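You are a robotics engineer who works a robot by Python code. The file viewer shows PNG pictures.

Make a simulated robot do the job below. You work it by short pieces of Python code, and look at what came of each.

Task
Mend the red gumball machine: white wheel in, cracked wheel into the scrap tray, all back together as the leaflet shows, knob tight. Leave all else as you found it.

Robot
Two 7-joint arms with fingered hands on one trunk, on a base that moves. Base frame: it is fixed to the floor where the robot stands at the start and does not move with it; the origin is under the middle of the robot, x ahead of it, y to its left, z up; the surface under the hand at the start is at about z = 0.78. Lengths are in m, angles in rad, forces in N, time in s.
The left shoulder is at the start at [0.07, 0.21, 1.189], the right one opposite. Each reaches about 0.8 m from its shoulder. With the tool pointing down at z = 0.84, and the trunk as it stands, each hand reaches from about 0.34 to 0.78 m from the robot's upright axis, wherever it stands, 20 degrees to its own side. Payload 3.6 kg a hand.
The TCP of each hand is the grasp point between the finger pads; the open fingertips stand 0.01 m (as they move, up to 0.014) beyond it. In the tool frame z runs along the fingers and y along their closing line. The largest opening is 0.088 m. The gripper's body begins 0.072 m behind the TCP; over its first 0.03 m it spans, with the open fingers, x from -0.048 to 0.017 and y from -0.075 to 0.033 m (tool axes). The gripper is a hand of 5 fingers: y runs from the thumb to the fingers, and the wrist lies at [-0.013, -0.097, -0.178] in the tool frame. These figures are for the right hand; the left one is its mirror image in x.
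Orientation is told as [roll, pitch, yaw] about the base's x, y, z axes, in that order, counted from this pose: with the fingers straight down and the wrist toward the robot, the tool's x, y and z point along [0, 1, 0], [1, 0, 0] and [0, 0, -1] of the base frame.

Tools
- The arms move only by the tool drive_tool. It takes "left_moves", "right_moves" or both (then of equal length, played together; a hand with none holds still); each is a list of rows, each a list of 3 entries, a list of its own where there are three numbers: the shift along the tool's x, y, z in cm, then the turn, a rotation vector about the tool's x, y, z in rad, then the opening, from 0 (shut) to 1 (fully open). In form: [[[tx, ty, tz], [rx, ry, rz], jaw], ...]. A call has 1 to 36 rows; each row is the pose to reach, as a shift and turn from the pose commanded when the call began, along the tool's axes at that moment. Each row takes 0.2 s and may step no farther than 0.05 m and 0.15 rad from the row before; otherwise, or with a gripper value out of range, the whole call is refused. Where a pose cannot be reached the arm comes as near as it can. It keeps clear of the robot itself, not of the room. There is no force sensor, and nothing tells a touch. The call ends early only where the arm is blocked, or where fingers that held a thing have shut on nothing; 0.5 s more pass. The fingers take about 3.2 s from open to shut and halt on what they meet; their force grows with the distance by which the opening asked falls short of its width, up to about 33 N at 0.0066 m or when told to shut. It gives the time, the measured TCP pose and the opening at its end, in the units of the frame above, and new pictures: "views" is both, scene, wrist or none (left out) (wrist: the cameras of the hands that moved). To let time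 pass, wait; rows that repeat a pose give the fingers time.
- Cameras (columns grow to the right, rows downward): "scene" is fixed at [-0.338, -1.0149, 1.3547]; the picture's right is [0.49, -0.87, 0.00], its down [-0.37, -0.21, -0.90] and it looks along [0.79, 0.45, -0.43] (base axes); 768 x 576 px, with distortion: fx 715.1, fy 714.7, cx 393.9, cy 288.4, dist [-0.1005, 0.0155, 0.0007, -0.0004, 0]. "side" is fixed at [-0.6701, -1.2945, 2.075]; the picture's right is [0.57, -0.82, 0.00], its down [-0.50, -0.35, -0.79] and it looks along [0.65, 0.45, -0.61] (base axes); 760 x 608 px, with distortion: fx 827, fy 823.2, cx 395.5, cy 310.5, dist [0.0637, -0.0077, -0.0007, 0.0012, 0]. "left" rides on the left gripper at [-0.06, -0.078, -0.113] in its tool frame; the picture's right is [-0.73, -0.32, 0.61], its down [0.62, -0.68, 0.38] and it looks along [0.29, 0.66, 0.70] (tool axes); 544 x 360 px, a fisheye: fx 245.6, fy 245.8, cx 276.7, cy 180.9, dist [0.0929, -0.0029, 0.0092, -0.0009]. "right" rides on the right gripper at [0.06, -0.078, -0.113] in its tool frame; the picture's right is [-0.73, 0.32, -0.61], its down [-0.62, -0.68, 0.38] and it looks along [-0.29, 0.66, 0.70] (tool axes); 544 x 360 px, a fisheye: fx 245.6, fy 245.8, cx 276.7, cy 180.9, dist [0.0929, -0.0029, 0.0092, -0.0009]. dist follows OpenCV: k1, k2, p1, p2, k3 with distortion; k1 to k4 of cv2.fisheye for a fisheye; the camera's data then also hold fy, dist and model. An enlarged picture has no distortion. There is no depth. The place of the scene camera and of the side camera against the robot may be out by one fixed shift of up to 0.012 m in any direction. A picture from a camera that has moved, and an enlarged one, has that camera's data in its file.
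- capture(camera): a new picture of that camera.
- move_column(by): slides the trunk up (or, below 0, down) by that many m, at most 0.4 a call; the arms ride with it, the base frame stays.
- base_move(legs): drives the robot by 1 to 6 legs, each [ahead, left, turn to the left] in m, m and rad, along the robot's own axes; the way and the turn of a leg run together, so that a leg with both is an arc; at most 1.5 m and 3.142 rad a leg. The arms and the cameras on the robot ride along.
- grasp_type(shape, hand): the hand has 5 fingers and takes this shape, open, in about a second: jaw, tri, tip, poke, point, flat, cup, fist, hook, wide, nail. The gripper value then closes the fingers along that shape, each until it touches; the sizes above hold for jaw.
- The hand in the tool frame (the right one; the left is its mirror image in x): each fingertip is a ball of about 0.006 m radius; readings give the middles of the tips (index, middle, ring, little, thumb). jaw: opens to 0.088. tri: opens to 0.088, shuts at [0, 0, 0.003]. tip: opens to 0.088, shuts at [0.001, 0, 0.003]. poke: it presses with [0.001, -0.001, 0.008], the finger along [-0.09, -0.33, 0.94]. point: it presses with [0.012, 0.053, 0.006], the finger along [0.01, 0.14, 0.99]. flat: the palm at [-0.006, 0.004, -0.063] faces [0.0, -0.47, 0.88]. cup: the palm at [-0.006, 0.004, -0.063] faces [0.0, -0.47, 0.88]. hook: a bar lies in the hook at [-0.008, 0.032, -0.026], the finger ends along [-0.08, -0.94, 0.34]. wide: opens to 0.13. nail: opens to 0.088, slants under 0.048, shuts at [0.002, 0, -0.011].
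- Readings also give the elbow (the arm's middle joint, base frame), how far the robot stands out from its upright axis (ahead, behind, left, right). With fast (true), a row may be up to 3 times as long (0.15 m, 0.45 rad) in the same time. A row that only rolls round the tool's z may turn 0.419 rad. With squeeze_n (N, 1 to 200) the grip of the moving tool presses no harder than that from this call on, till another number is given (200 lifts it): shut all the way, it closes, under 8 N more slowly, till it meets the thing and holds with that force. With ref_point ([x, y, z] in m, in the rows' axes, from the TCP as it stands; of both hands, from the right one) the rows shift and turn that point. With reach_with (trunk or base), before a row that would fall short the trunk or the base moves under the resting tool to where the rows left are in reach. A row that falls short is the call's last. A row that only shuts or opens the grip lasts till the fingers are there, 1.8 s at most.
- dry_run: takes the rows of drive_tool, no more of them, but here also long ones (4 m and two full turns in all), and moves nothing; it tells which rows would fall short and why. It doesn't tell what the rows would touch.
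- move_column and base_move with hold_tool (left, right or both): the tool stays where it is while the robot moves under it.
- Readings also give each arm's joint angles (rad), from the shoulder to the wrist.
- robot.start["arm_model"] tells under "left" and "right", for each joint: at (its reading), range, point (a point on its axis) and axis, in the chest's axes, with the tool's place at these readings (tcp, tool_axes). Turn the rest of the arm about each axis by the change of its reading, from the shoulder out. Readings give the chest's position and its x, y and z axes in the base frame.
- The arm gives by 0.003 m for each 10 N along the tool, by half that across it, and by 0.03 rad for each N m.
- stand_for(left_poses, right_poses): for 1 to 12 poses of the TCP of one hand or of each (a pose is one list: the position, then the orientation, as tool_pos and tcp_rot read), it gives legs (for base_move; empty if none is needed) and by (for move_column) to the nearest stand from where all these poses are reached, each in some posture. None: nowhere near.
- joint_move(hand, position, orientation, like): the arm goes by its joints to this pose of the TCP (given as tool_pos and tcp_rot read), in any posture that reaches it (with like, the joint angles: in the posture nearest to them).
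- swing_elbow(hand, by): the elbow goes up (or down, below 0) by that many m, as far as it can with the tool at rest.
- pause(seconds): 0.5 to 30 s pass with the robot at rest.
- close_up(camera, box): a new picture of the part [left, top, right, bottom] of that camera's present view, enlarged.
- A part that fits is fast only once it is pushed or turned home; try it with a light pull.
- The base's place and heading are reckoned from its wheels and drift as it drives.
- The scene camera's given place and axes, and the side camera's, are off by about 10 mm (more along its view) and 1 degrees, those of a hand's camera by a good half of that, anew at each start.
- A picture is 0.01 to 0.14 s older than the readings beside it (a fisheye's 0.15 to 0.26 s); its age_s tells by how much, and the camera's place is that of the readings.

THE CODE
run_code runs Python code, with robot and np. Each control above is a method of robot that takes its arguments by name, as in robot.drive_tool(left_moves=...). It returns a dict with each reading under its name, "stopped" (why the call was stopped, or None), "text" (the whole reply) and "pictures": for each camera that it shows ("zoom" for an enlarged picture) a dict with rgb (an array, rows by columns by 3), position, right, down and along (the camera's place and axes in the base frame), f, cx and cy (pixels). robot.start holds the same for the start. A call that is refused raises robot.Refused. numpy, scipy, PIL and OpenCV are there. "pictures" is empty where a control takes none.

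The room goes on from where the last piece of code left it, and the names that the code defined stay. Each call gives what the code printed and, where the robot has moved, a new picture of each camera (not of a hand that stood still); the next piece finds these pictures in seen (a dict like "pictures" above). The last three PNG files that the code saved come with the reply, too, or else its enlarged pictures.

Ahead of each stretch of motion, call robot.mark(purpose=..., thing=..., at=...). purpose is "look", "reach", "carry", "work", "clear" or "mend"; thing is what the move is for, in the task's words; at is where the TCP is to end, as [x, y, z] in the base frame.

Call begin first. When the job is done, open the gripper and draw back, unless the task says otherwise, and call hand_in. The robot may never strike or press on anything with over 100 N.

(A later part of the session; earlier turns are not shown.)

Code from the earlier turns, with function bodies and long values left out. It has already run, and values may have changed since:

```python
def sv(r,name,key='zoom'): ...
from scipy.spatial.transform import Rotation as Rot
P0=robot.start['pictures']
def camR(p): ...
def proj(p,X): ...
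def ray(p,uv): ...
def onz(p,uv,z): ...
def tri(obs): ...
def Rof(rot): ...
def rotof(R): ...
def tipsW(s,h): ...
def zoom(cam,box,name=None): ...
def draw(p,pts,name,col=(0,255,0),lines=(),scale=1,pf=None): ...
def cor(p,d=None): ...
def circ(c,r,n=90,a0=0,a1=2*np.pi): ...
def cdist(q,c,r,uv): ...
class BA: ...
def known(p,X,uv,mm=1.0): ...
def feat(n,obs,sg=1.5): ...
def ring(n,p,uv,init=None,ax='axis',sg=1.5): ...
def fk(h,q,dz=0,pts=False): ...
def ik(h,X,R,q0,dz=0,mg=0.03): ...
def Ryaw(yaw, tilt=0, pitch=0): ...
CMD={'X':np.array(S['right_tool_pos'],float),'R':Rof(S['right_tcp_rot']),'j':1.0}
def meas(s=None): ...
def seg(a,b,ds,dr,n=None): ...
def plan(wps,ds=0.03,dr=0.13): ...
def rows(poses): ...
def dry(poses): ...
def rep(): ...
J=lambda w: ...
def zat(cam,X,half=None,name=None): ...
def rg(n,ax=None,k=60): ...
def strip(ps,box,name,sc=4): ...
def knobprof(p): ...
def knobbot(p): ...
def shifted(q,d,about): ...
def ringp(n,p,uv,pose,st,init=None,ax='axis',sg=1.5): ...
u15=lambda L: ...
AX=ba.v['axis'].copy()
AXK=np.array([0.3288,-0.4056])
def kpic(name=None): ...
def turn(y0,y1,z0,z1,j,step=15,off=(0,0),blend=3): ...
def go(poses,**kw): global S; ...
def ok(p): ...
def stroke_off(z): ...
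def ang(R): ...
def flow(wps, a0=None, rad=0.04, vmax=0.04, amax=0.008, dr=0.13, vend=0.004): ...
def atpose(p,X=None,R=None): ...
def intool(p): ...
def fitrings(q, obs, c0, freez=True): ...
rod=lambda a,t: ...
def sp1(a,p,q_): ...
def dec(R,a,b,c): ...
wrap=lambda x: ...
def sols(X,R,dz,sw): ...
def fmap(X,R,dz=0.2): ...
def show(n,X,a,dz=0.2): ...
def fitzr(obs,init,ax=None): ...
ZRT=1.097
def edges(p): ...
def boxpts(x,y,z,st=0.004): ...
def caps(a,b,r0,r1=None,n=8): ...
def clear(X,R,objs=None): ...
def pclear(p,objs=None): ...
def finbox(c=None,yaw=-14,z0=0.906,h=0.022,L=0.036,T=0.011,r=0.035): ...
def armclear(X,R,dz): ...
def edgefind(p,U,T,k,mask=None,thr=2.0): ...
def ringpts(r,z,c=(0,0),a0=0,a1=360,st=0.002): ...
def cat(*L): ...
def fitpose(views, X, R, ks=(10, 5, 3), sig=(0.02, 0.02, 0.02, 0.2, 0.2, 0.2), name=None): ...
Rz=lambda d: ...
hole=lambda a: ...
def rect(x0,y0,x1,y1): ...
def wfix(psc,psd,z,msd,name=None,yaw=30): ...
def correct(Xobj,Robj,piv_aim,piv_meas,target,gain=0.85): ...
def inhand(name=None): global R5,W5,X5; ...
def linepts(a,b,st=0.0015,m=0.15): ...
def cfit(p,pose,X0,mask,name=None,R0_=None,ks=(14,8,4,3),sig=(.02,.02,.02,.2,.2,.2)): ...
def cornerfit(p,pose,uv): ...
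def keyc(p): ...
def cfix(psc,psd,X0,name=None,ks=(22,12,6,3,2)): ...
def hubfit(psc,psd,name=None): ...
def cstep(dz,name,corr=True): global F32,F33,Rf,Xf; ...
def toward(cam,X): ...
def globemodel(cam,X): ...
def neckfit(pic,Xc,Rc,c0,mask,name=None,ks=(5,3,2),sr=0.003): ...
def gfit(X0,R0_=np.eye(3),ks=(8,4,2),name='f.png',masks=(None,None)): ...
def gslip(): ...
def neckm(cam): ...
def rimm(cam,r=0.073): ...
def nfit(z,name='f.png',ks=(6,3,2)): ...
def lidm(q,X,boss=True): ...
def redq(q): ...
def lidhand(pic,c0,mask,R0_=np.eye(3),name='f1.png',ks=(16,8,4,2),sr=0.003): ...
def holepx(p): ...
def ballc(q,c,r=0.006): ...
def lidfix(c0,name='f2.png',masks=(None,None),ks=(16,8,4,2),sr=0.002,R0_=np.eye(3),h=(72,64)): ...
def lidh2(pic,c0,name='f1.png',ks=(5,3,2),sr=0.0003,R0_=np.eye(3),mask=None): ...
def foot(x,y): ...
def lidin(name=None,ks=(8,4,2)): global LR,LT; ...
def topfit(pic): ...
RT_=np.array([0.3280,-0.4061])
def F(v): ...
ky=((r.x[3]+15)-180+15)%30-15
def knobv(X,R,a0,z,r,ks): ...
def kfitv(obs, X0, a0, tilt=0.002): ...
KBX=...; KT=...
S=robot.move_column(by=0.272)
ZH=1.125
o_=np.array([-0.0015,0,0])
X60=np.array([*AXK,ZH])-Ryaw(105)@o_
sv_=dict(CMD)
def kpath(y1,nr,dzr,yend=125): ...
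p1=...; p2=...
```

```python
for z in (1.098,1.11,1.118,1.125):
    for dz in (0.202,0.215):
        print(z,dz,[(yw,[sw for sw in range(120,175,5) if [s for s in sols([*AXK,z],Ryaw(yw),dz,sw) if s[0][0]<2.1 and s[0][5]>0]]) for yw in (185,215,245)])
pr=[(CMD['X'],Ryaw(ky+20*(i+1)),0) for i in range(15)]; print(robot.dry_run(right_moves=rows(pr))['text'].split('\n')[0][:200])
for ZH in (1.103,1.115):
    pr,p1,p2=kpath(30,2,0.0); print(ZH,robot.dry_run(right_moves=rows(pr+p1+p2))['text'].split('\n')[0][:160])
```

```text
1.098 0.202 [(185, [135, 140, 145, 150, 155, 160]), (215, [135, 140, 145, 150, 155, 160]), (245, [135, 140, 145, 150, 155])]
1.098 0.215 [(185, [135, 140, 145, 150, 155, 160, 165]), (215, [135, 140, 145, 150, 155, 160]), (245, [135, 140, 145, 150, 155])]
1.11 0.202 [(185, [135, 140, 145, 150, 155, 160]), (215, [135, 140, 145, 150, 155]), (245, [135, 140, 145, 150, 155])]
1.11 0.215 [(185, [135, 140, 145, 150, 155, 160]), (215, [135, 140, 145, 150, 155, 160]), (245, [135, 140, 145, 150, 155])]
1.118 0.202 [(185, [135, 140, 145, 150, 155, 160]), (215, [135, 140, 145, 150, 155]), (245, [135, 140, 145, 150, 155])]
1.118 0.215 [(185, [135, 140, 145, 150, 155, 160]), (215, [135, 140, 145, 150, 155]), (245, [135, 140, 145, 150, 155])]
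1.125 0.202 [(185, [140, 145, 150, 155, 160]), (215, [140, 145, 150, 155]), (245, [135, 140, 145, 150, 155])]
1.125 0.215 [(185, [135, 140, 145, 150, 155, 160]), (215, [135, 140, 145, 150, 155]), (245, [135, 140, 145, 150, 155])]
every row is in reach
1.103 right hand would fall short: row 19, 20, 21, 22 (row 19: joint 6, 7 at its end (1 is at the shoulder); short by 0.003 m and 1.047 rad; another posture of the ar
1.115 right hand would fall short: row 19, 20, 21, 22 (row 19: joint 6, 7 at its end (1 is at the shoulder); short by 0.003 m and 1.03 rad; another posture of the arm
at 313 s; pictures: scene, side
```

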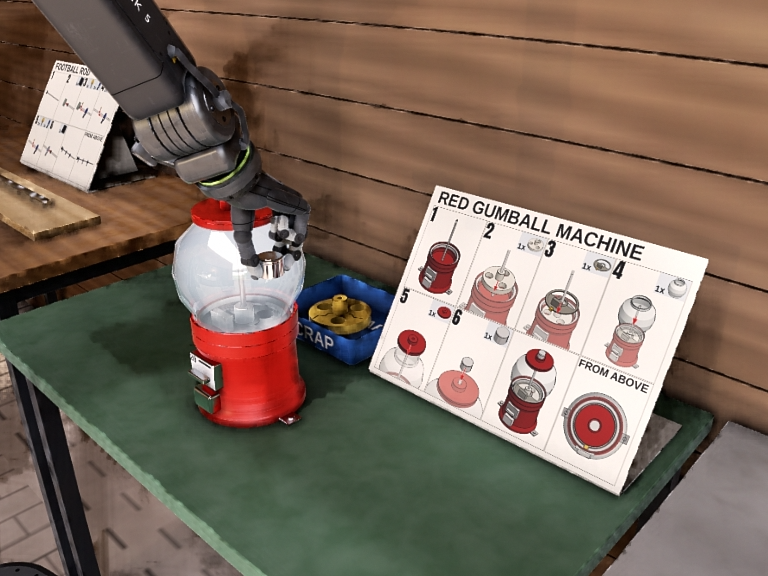

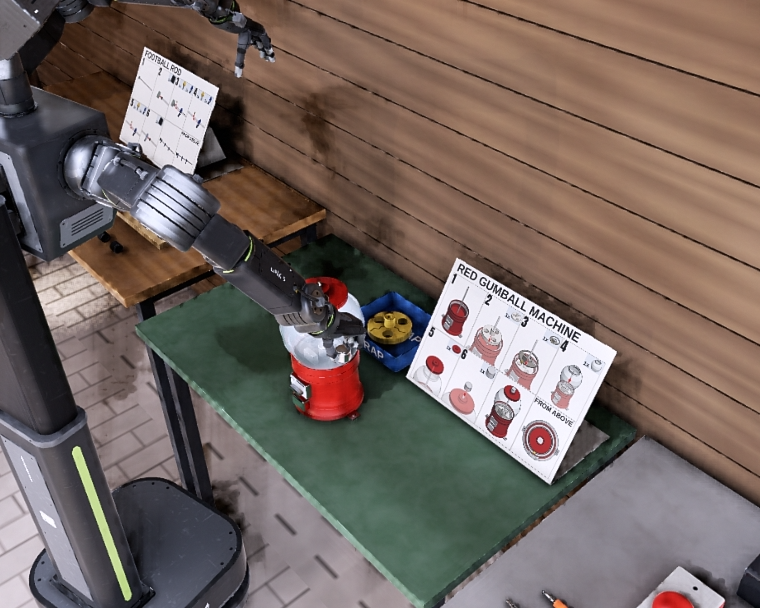

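```python
rows_old=rows
def rows(poses):
    X0,Rc=CMD['X'],CMD['R']; out=[]; prev=np.zeros(3)
    for X,R,j in poses:
        rv=Rot.from_matrix(Rc.T@R).as_rotvec(); n=np.linalg.norm(rv)
        if n>1e-6:
            alt=rv-rv/n*2*np.pi
            if np.linalg.norm(alt-prev)<np.linalg.norm(rv-prev): rv=alt
        prev=rv
        out.append([np.round(Rc.T@(X-X0)*100,4).tolist(),np.round(rv,6).tolist(),float(np.clip(j,0,1))])
    return out
ZH=1.125
X60=np.array([*AXK,ZH])-Ryaw(105)@o_
p1=flow([dict(X=[0.228,-0.535,1.13],a=(40,0,0),r=0.03),dict(X=X60,a=(105,0,0))],a0=(ky,0,0),vmax=0.028,vend=0.012,dr=0.145)
sv_=dict(CMD); CMD['X'],CMD['R']=p1[-1][:2]; p2=turn(105,305,ZH,ZH-0.005,0,step=20,off=o_[:2]); CMD.update(sv_)
print(len(p1),len(p2),ok(p1+p2))
```

```text
17 10 True
at 313 s; pictures: scene, side
```

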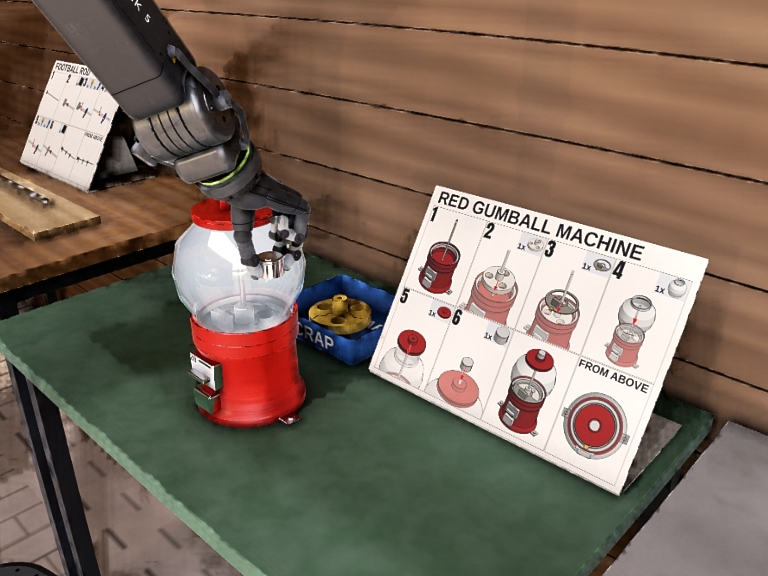

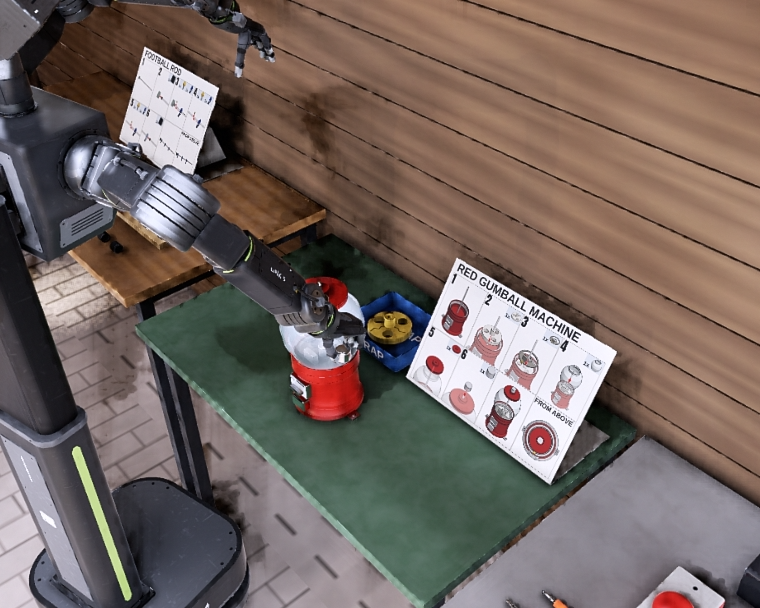

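```python
go(p1,squeeze_n=12)
if S['right_joint angles'][5]>0:
    p2=turn(105,305,ZH,ZH-0.004,0,step=20,off=o_[:2])
    if ok(p2): go(p2,squeeze_n=12)
def kzoom(X,names=('u2.png','u3.png')):
    u=proj(cor(P0['scene']),X)[0]; a=zoom('scene',[round(u[0])-32,round(u[1])-24,round(u[0])+32,round(u[1])+24],names[0])
    u=proj(cor(P0['side']),X)[0]; b=zoom('side',[round(u[0])-25,round(u[1])-20,round(u[0])+25,round(u[1])+20],names[1]); return a,b
U9=zoom('right',KBX,'u4.png'); V1,V2=kzoom([*AX,1.103])
```

```text
["right joints allow a turn about the tool's z of: [2.443, -3.491]"]
t 317.1 stopped None 
 pos [ 0.3271 -0.4047  1.122 ] err mm [-0.3  1.3 -3. ] rot err deg [-0.14  0.08  0.02] w 0.0202 
 q [-0.454, 2.131, -0.351, 1.817, -0.319, 1.009, 0.831] elbow [0.1617, -0.4753, 1.52] chest [0.0029, -0.0024, 1.389] 
 tips [[0.0068, 0.0163, 0.0039], [-0.0076, 0.0172, 0.0032], [-0.0007, -0.018, 0.002]]
["right joints allow a turn about the tool's z of: [6.283, -2.793]"]
t 320.0 stopped None 
 pos [ 0.3281 -0.4023  1.1173] err mm [-1.9  2.4 -3.7] rot err deg [-0.13 -0.02  0.05] w 0.0208 
 q [-0.449, 2.267, -0.353, 2.508, -2.553, 1.038, -0.55] elbow [0.1784, -0.4522, 1.5507] chest [0.0043, -0.0019, 1.39] 
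 tips [[0.0084, 0.0161, 0.0045], [-0.007, 0.0172, 0.0027], [-0.0007, -0.018, 0.002]]
at 320 s; pictures: scene, right, side, u4.png, u2.png, u3.png
```

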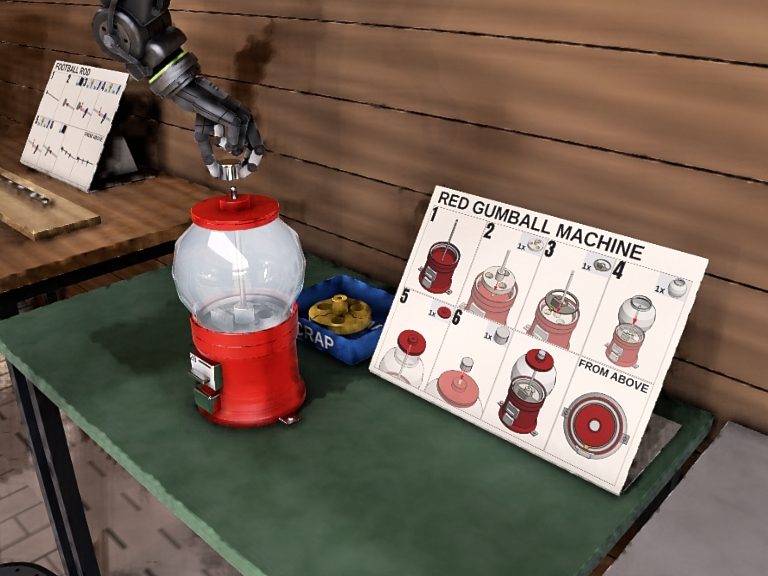

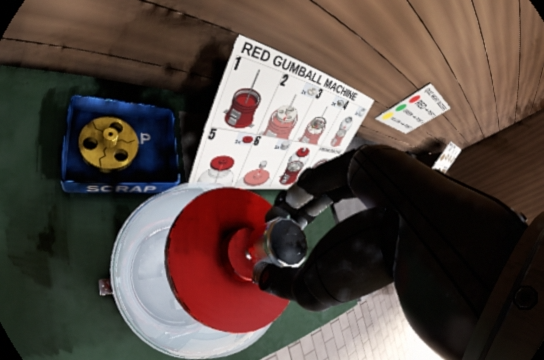

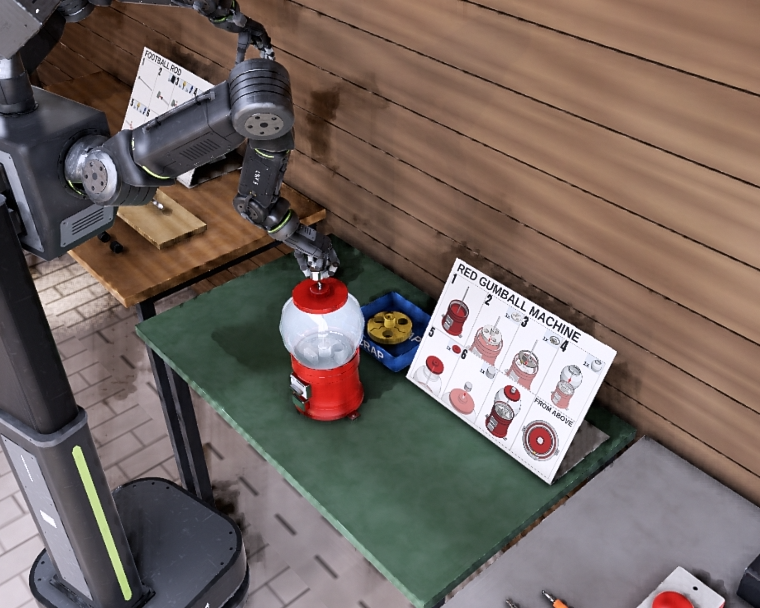

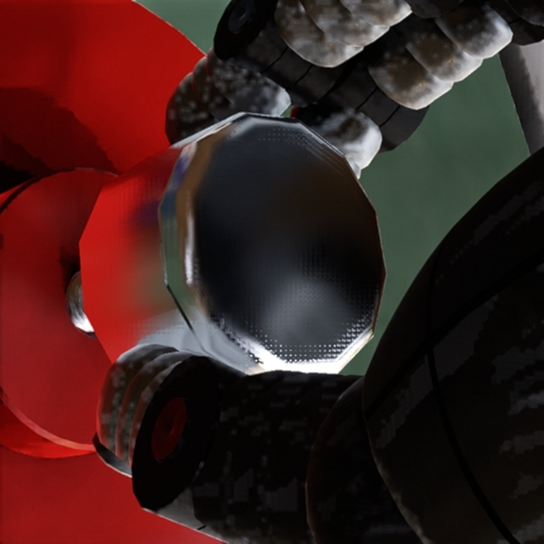

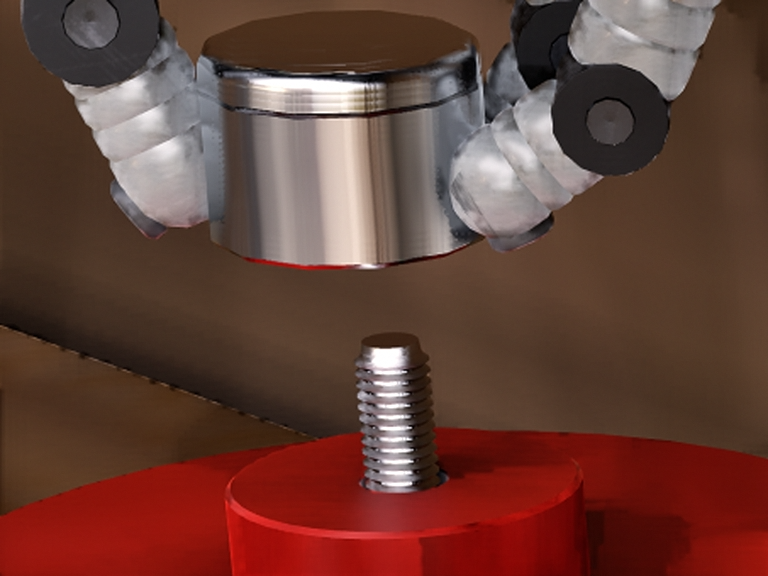

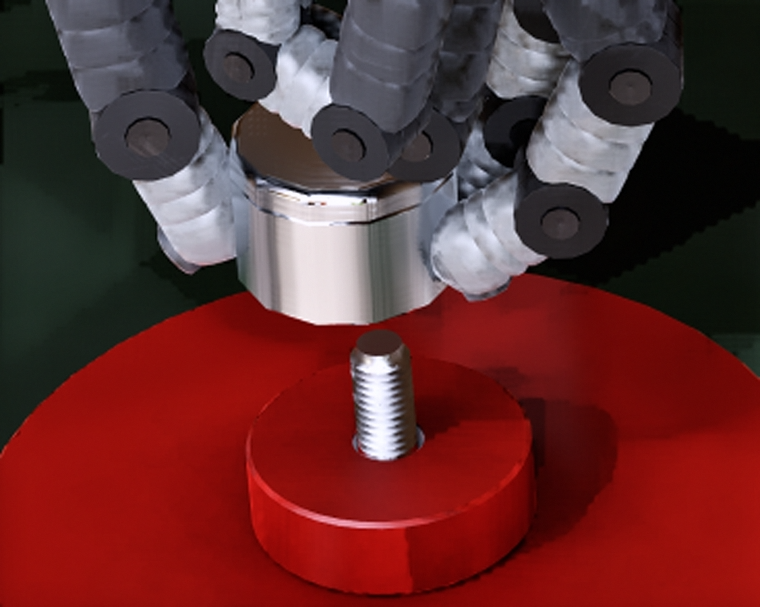

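```python
qa,qb=cor(V1),cor(V2)
RTIP,e=tri([(qa,[390,340]),(qb,[379,343])]); print('tip',RTIP,e)
v,res=kfitv([(qa,0.0003,0.015,[(212,240),(244,261),(312,269),(390,266),(454,251)]),(qa,0.0172,0.015,[(226,108),(300,118),(380,115),(445,101)]),(qb,0.0003,0.015,[(239,280),(268,308),(317,325),(374,323),(423,307)]),(qb,0.0172,0.015,[(262,210),(311,224),(368,222),(420,207)])],[0.326,-0.403,1.108],215.5+305-ky,tilt=0.03)
print(v,res)
def knobm(q,X,R):
    d=R.T@(np.array(q['position'])-X); t=np.degrees(np.arctan2(d[1],d[0])); P=[];T=[]
    def add(a,b,n=8):
        s=np.linspace(0.12,0.88,n)[:,None]; P.append(a+(b-a)*s); T.append(np.repeat(((b-a)/np.linalg.norm(b-a))[None],n,0))
    for k in range(12):
        m=(30*k+15-t+180)%360-180
        if abs(m)<65: V=knobv(np.zeros(3),np.eye(3),0,0.0002,0.0149,[k,k+1]); add(*V)
        if abs(m)>115: V=knobv(np.zeros(3),np.eye(3),0,0.0209,0.0143,[k,k+1]); add(*V)
    return np.concatenate(P),np.concatenate(T)
def kfix(a,b,X,R,name='f2.png',ks=(8,4,3)):
    qa,qb=cor(a),cor(b); u=proj(qb,X+[0,0,0.021])[0]
    X_,R_,e=fitpose([(qa,knobm(qa,X,R),None,1),(qb,knobm(qb,X,R),[rect(0,0,760,u[1]+20)],1)],X,R,ks=ks,sig=(.02,.02,.02,.1,.1,.1),name=name)
    print('knob',np.round(X_,4),'axis',np.round(R_[:,2],4),'az',round(np.degrees(np.arctan2(R_[1,0],R_[0,0]))%30,1),e); return X_,R_
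Xk,Rk=kfix(V1,V2,v[:3],Rot.from_rotvec([v[4],v[5],0]).as_matrix()@Rot.from_euler('z',v[3],degrees=True).as_matrix())
```

```text
tip [ 0.3282 -0.4059  1.0972] [np.float64(0.0002199058246283669), np.float64(0.00021990582462839332)]
[  0.3288  -0.4012   1.1089 534.2389   0.0459  -0.0308] [ 1. -1.  4. -2. -0.  1. -3.  2. -2.  3.  9. -2. -1. -2. -5. -1. -4.  0. -3. -1. -2.  2.  0.  2.  3.  1.  5. -4. -4. -0. -1.  2.  2.  2.  1. -4.  2.
 -1.]
knob [ 0.3287 -0.4019  1.1084] axis [0.0234 0.0184 0.9996] az 20.6 0.31
at 320 s; pictures: f2.png
```

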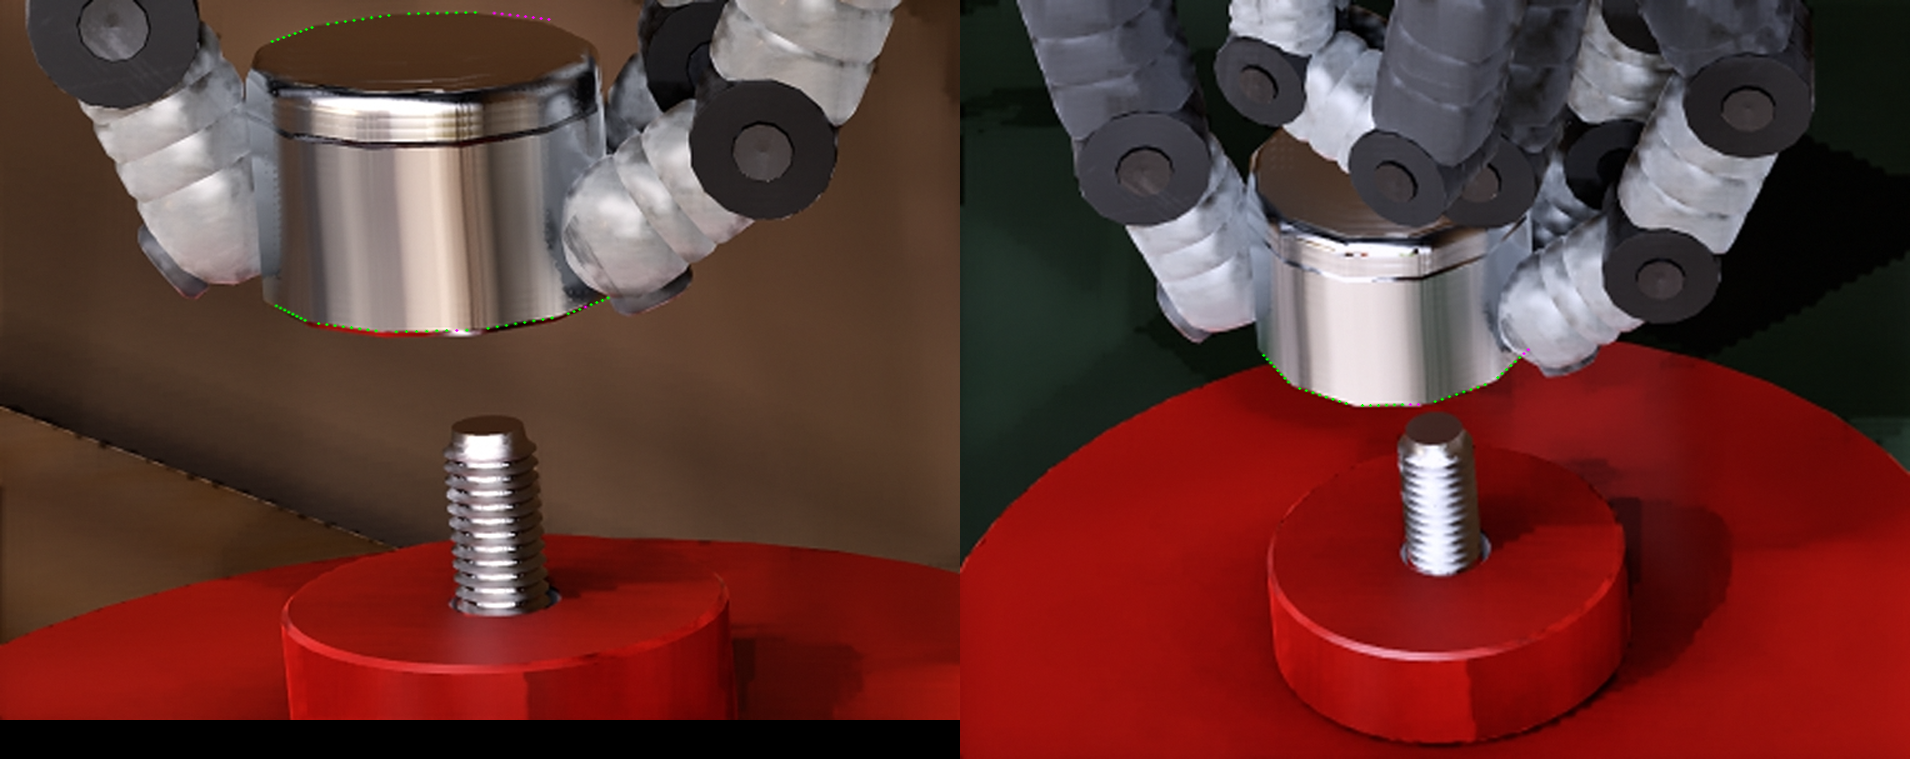

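```python
q=atpose(U9)
vh,res=kfitv([(q,0.0003,0.015,[(104,186),(80,241),(83,311)]),(q,0.0172,0.015,[(161,208),(165,282),(198,344)]),(q,0.0208,0.0143,[(300,120),(346,159),(377,212),(386,276),(374,335)])],CMD['X']+CMD['R']@KT,215.5+305-ky,tilt=0.01)
print(vh,res,'in tool',np.round(CMD['R'].T@(vh[:3]-CMD['X'])*1000,1))
W1=zoom('right',[140,170,320,350])
Xf,Rf,a_,b_=lidfix(np.array([*RT_,1.0695]),sr=0.002,ks=(6,3,2),h=(64,64),name=None)
Xh,Rh=lidhand(W1,Xf+[0,-0.002,0.002],[rect(360,0,544,430)],ks=(12,6,3,2),sr=0.001)
print('knob by hand cam',vh[:3]-(Xh-Xf))
# lateral-only solution
A=[];b=[]
for q_,Xe in((qa,Xk),(qb,Xk),(q,vh[:3]-(Xh-Xf))):
    d=Xe[:2]-np.array(q_['position'])[:2]; n=np.array([d[1],-d[0]])/np.linalg.norm(d); A.append(n); b.append(n@Xe[:2])
print(np.linalg.lstsq(np.array(A),np.array(b),rcond=None)[0])
```

```text
[  0.3289  -0.4056   1.1111 530.8599  -0.0222   0.0154] [ 1.  0. -1.  0. -0. -1. -2. -2.  0. -2.  4.  3. -0.  2. -0. -2. -0.  1.  1.  1. -2. -0. -2.  2.] in tool [-1.4  0.   9.9]
lid fixed [ 0.3283 -0.4057  1.0695] [-0.0067 -0.0054  1.    ] 0.26
lid [ 0.329  -0.4099  1.0733] in tool [-3.8  3.6 47.7] axis [-0.0002  0.0001  1.    ] [-0.0001 -0.0002 -1.    ] 0.24
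knob by hand cam [ 0.3283 -0.4014  1.1072]
[ 0.3281 -0.4025]
at 320 s; pictures: f1.png
```

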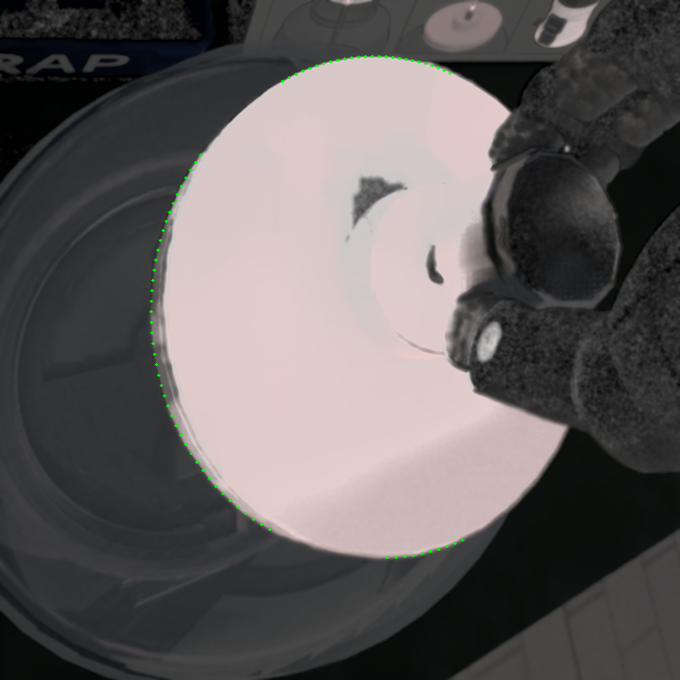

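```python
CMD['X']=CMD['X']+np.array([-0.0011,0.0018,-0.0033])   # bookkeeping only: bring my tracked pose back to the readings
KT=np.array([-0.0014,0,0.0100]); piv=CMD['X']+CMD['R']@KT
Rn=Ryaw(305,1.3,0); Xn=piv+[0,-0.0036,-0.0090]-Rn@KT
p=plan([dict(X=Xn+[0,0,0.003],R=Rn,n=2),dict(X=Xn,n=1)])
if ok(p): go(p,squeeze_n=12)
V1,V2=kzoom([*AX,1.103])
Xk,Rk=kfix(V1,V2,np.array([0.3284,-0.4057,1.0992]),Rot.from_euler('z',20.6,degrees=True).as_matrix(),ks=(14,8,4,3))
```

```text
["right joints allow a turn about the tool's z of: [6.283, -2.967]"]
t 321.3 stopped None 
 pos [ 0.3275 -0.4064  1.11  ] err mm [-1.2  0.3  1.3] rot err deg [-0.12  0.17  0.11] w 0.0205 
 q [-0.459, 2.229, -0.374, 2.492, -2.608, 1.038, -0.539] elbow [0.1753, -0.4576, 1.5388] chest [0.0039, -0.0021, 1.39] 
 tips [[0.0068, 0.0157, 0.0035], [-0.007, 0.0172, 0.0027], [0.0017, -0.0181, 0.004]]
knob [ 0.3288 -0.4058  1.0997] axis [0.0026 0.0222 0.9997] az 20.4 0.39
at 321 s; pictures: scene, right, side, u2.png, u3.png, f2.png
```

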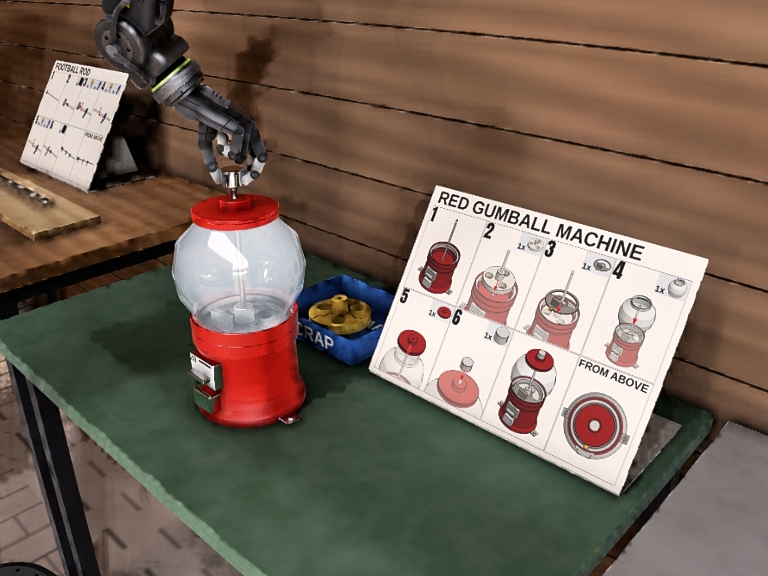

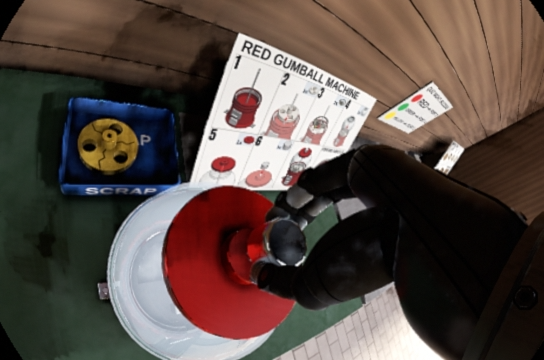

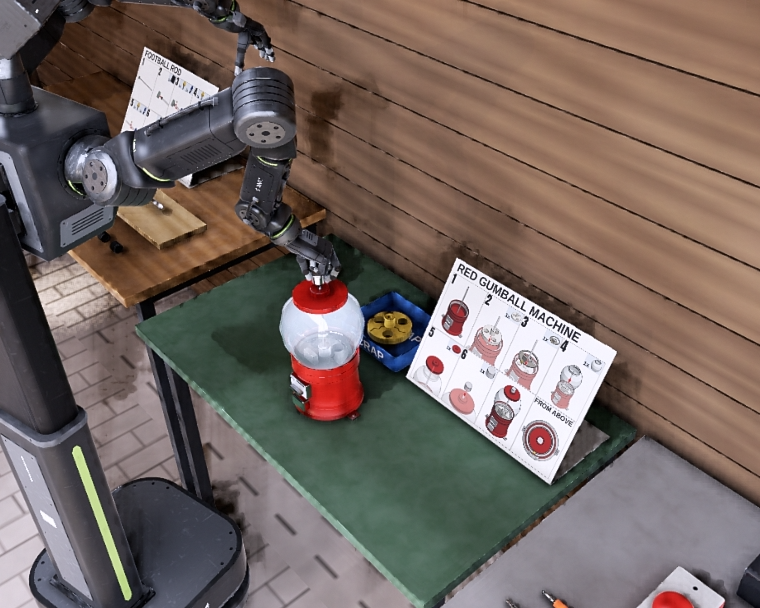

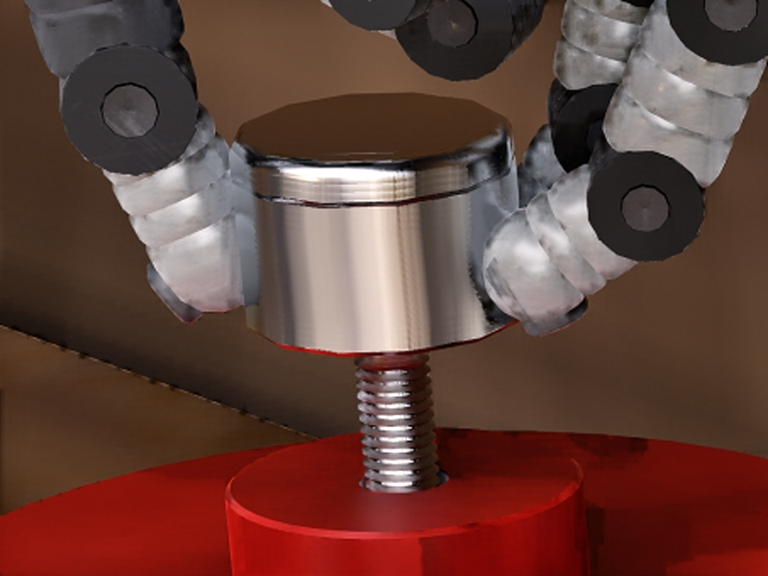

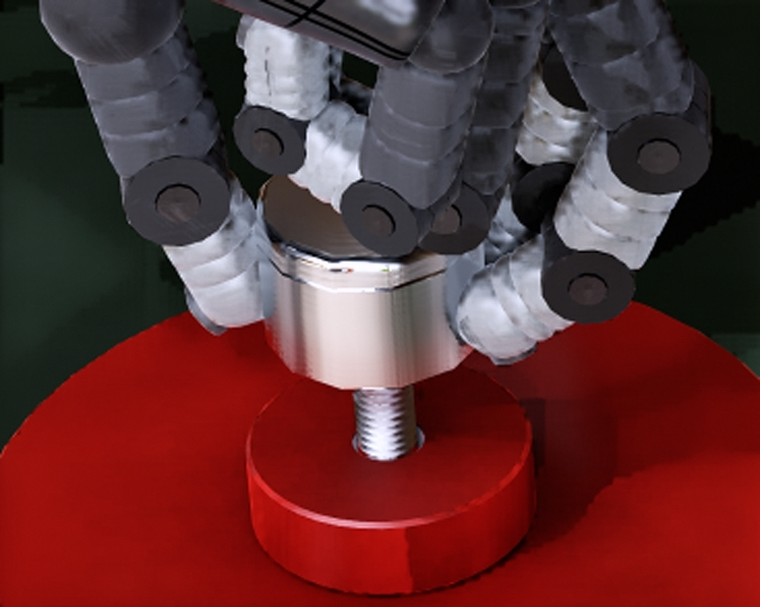

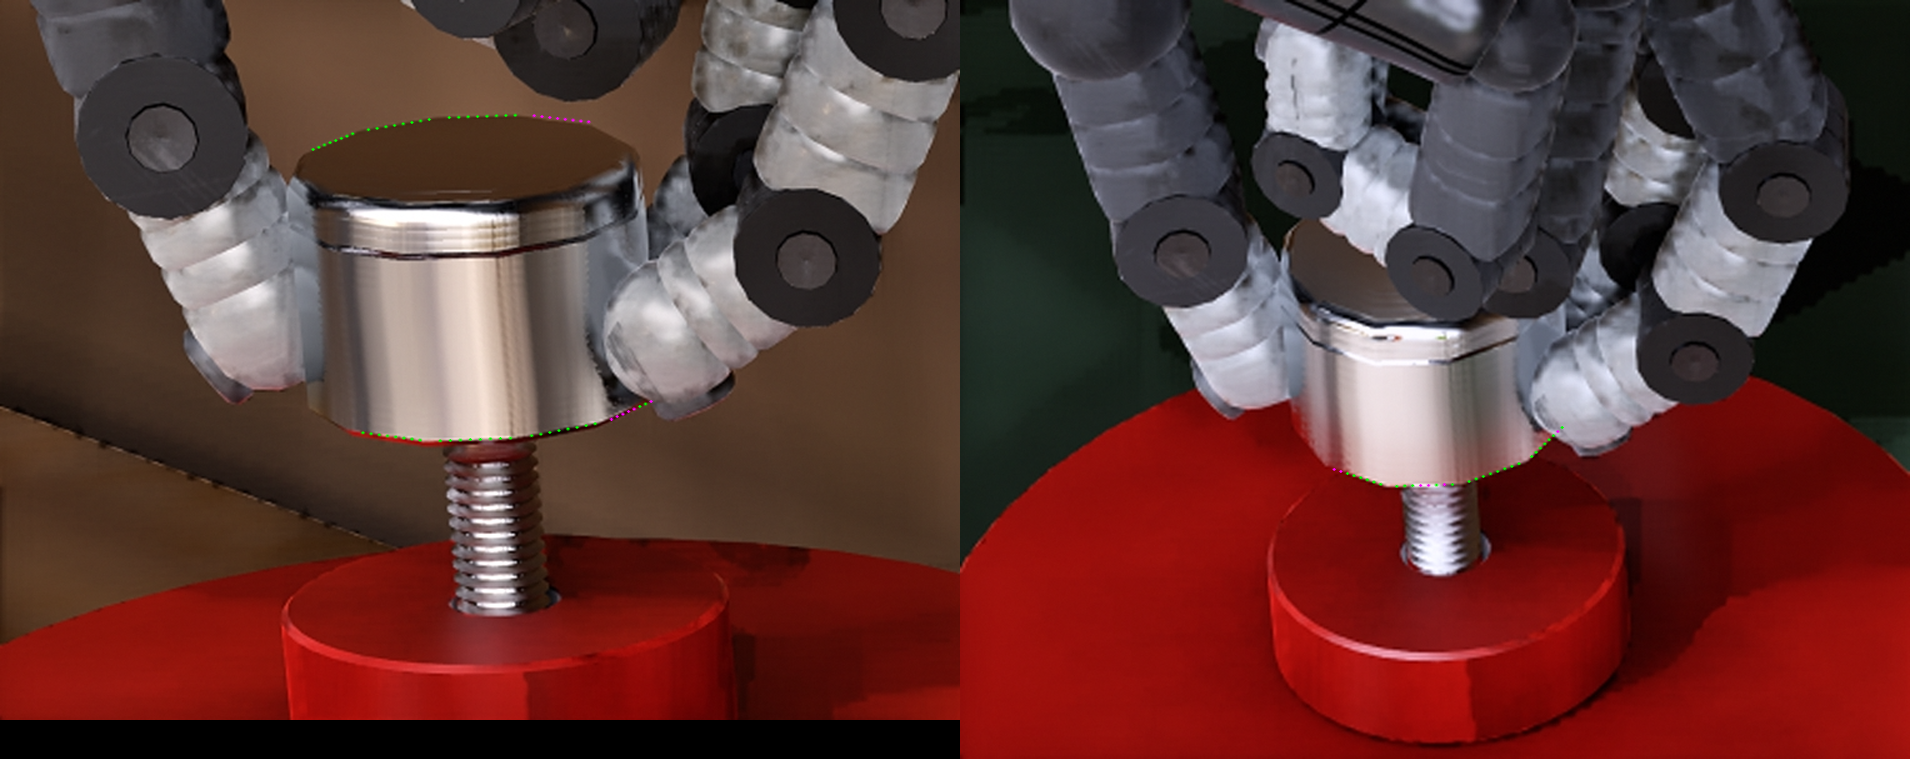

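```python
Rn=Ryaw(305,1.3,-0.7); piv=CMD['X']+CMD['R']@KT
go(plan([dict(X=piv+[0,0.0001,-0.006]-Rn@KT,R=Rn,n=3)]),squeeze_n=12)
V1,V2=kzoom([*AX,1.103],(None,None))
Xk,Rk=kfix(V1,V2,Xk+[0,0,-0.006],Rk,ks=(14,8,4,3),name='f1.png'); kb=knobbot(kpic()); print(kb)
if Xk[2]<1.0950 and kb>328:
    go(plan([dict(X=CMD['X']+[0,0,-0.0085],n=4)]),squeeze_n=12)
    V1,V2=kzoom([*AX,1.103],(None,None)); kb=knobbot(kpic('k.png')); print(kb,1.0808+(389.8-kb)/4420)
    Xk,Rk=kfix(V1,V2,np.array([Xk[0],Xk[1],1.0813+(389.8-kb)/4420]),Rk,ks=(14,8,4,3))
```

```text
["right joints allow a turn about the tool's z of: [6.283, -2.967]"]
t 322.4 stopped None 
 pos [ 0.3278 -0.4059  1.102 ] err mm [-1.   0.8 -0.7] rot err deg [-0.07  0.07  0.21] w 0.0203 
 q [-0.478, 2.21, -0.368, 2.48, -2.616, 1.037, -0.543] elbow [0.1701, -0.4632, 1.5307] chest [0.0038, -0.0023, 1.39] 
 tips [[0.0066, 0.016, 0.0039], [-0.007, 0.0172, 0.0027], [0.0017, -0.0181, 0.004]]
knob [ 0.3279 -0.406   1.0929] axis [0.0072 0.0115 0.9999] az 19.9 0.38
341.5589225589226
["right joints allow a turn about the tool's z of: [6.283, -2.967]"]
t 323.6 stopped None 
 pos [ 0.3277 -0.4055  1.0946] err mm [-1.1  1.2  0.4] rot err deg [-0.29 -0.01  0.27] w 0.0207 
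 q [-0.51, 2.185, -0.349, 2.47, -2.635, 1.056, -0.541] elbow [0.1755, -0.4684, 1.5245] chest [0.0038, -0.0022, 1.3901] 
 tips [[0.0072, 0.0171, 0.0044], [-0.007, 0.0172, 0.0027], [0.0017, -0.0181, 0.004]]
367.70386327732297 1.0857991259553568
knob [ 0.3284 -0.4061  1.0869] axis [0.0105 0.0241 0.9997] az 19.6 0.26
at 324 s; pictures: scene, right, side, f1.png, k.png, f2.png
```

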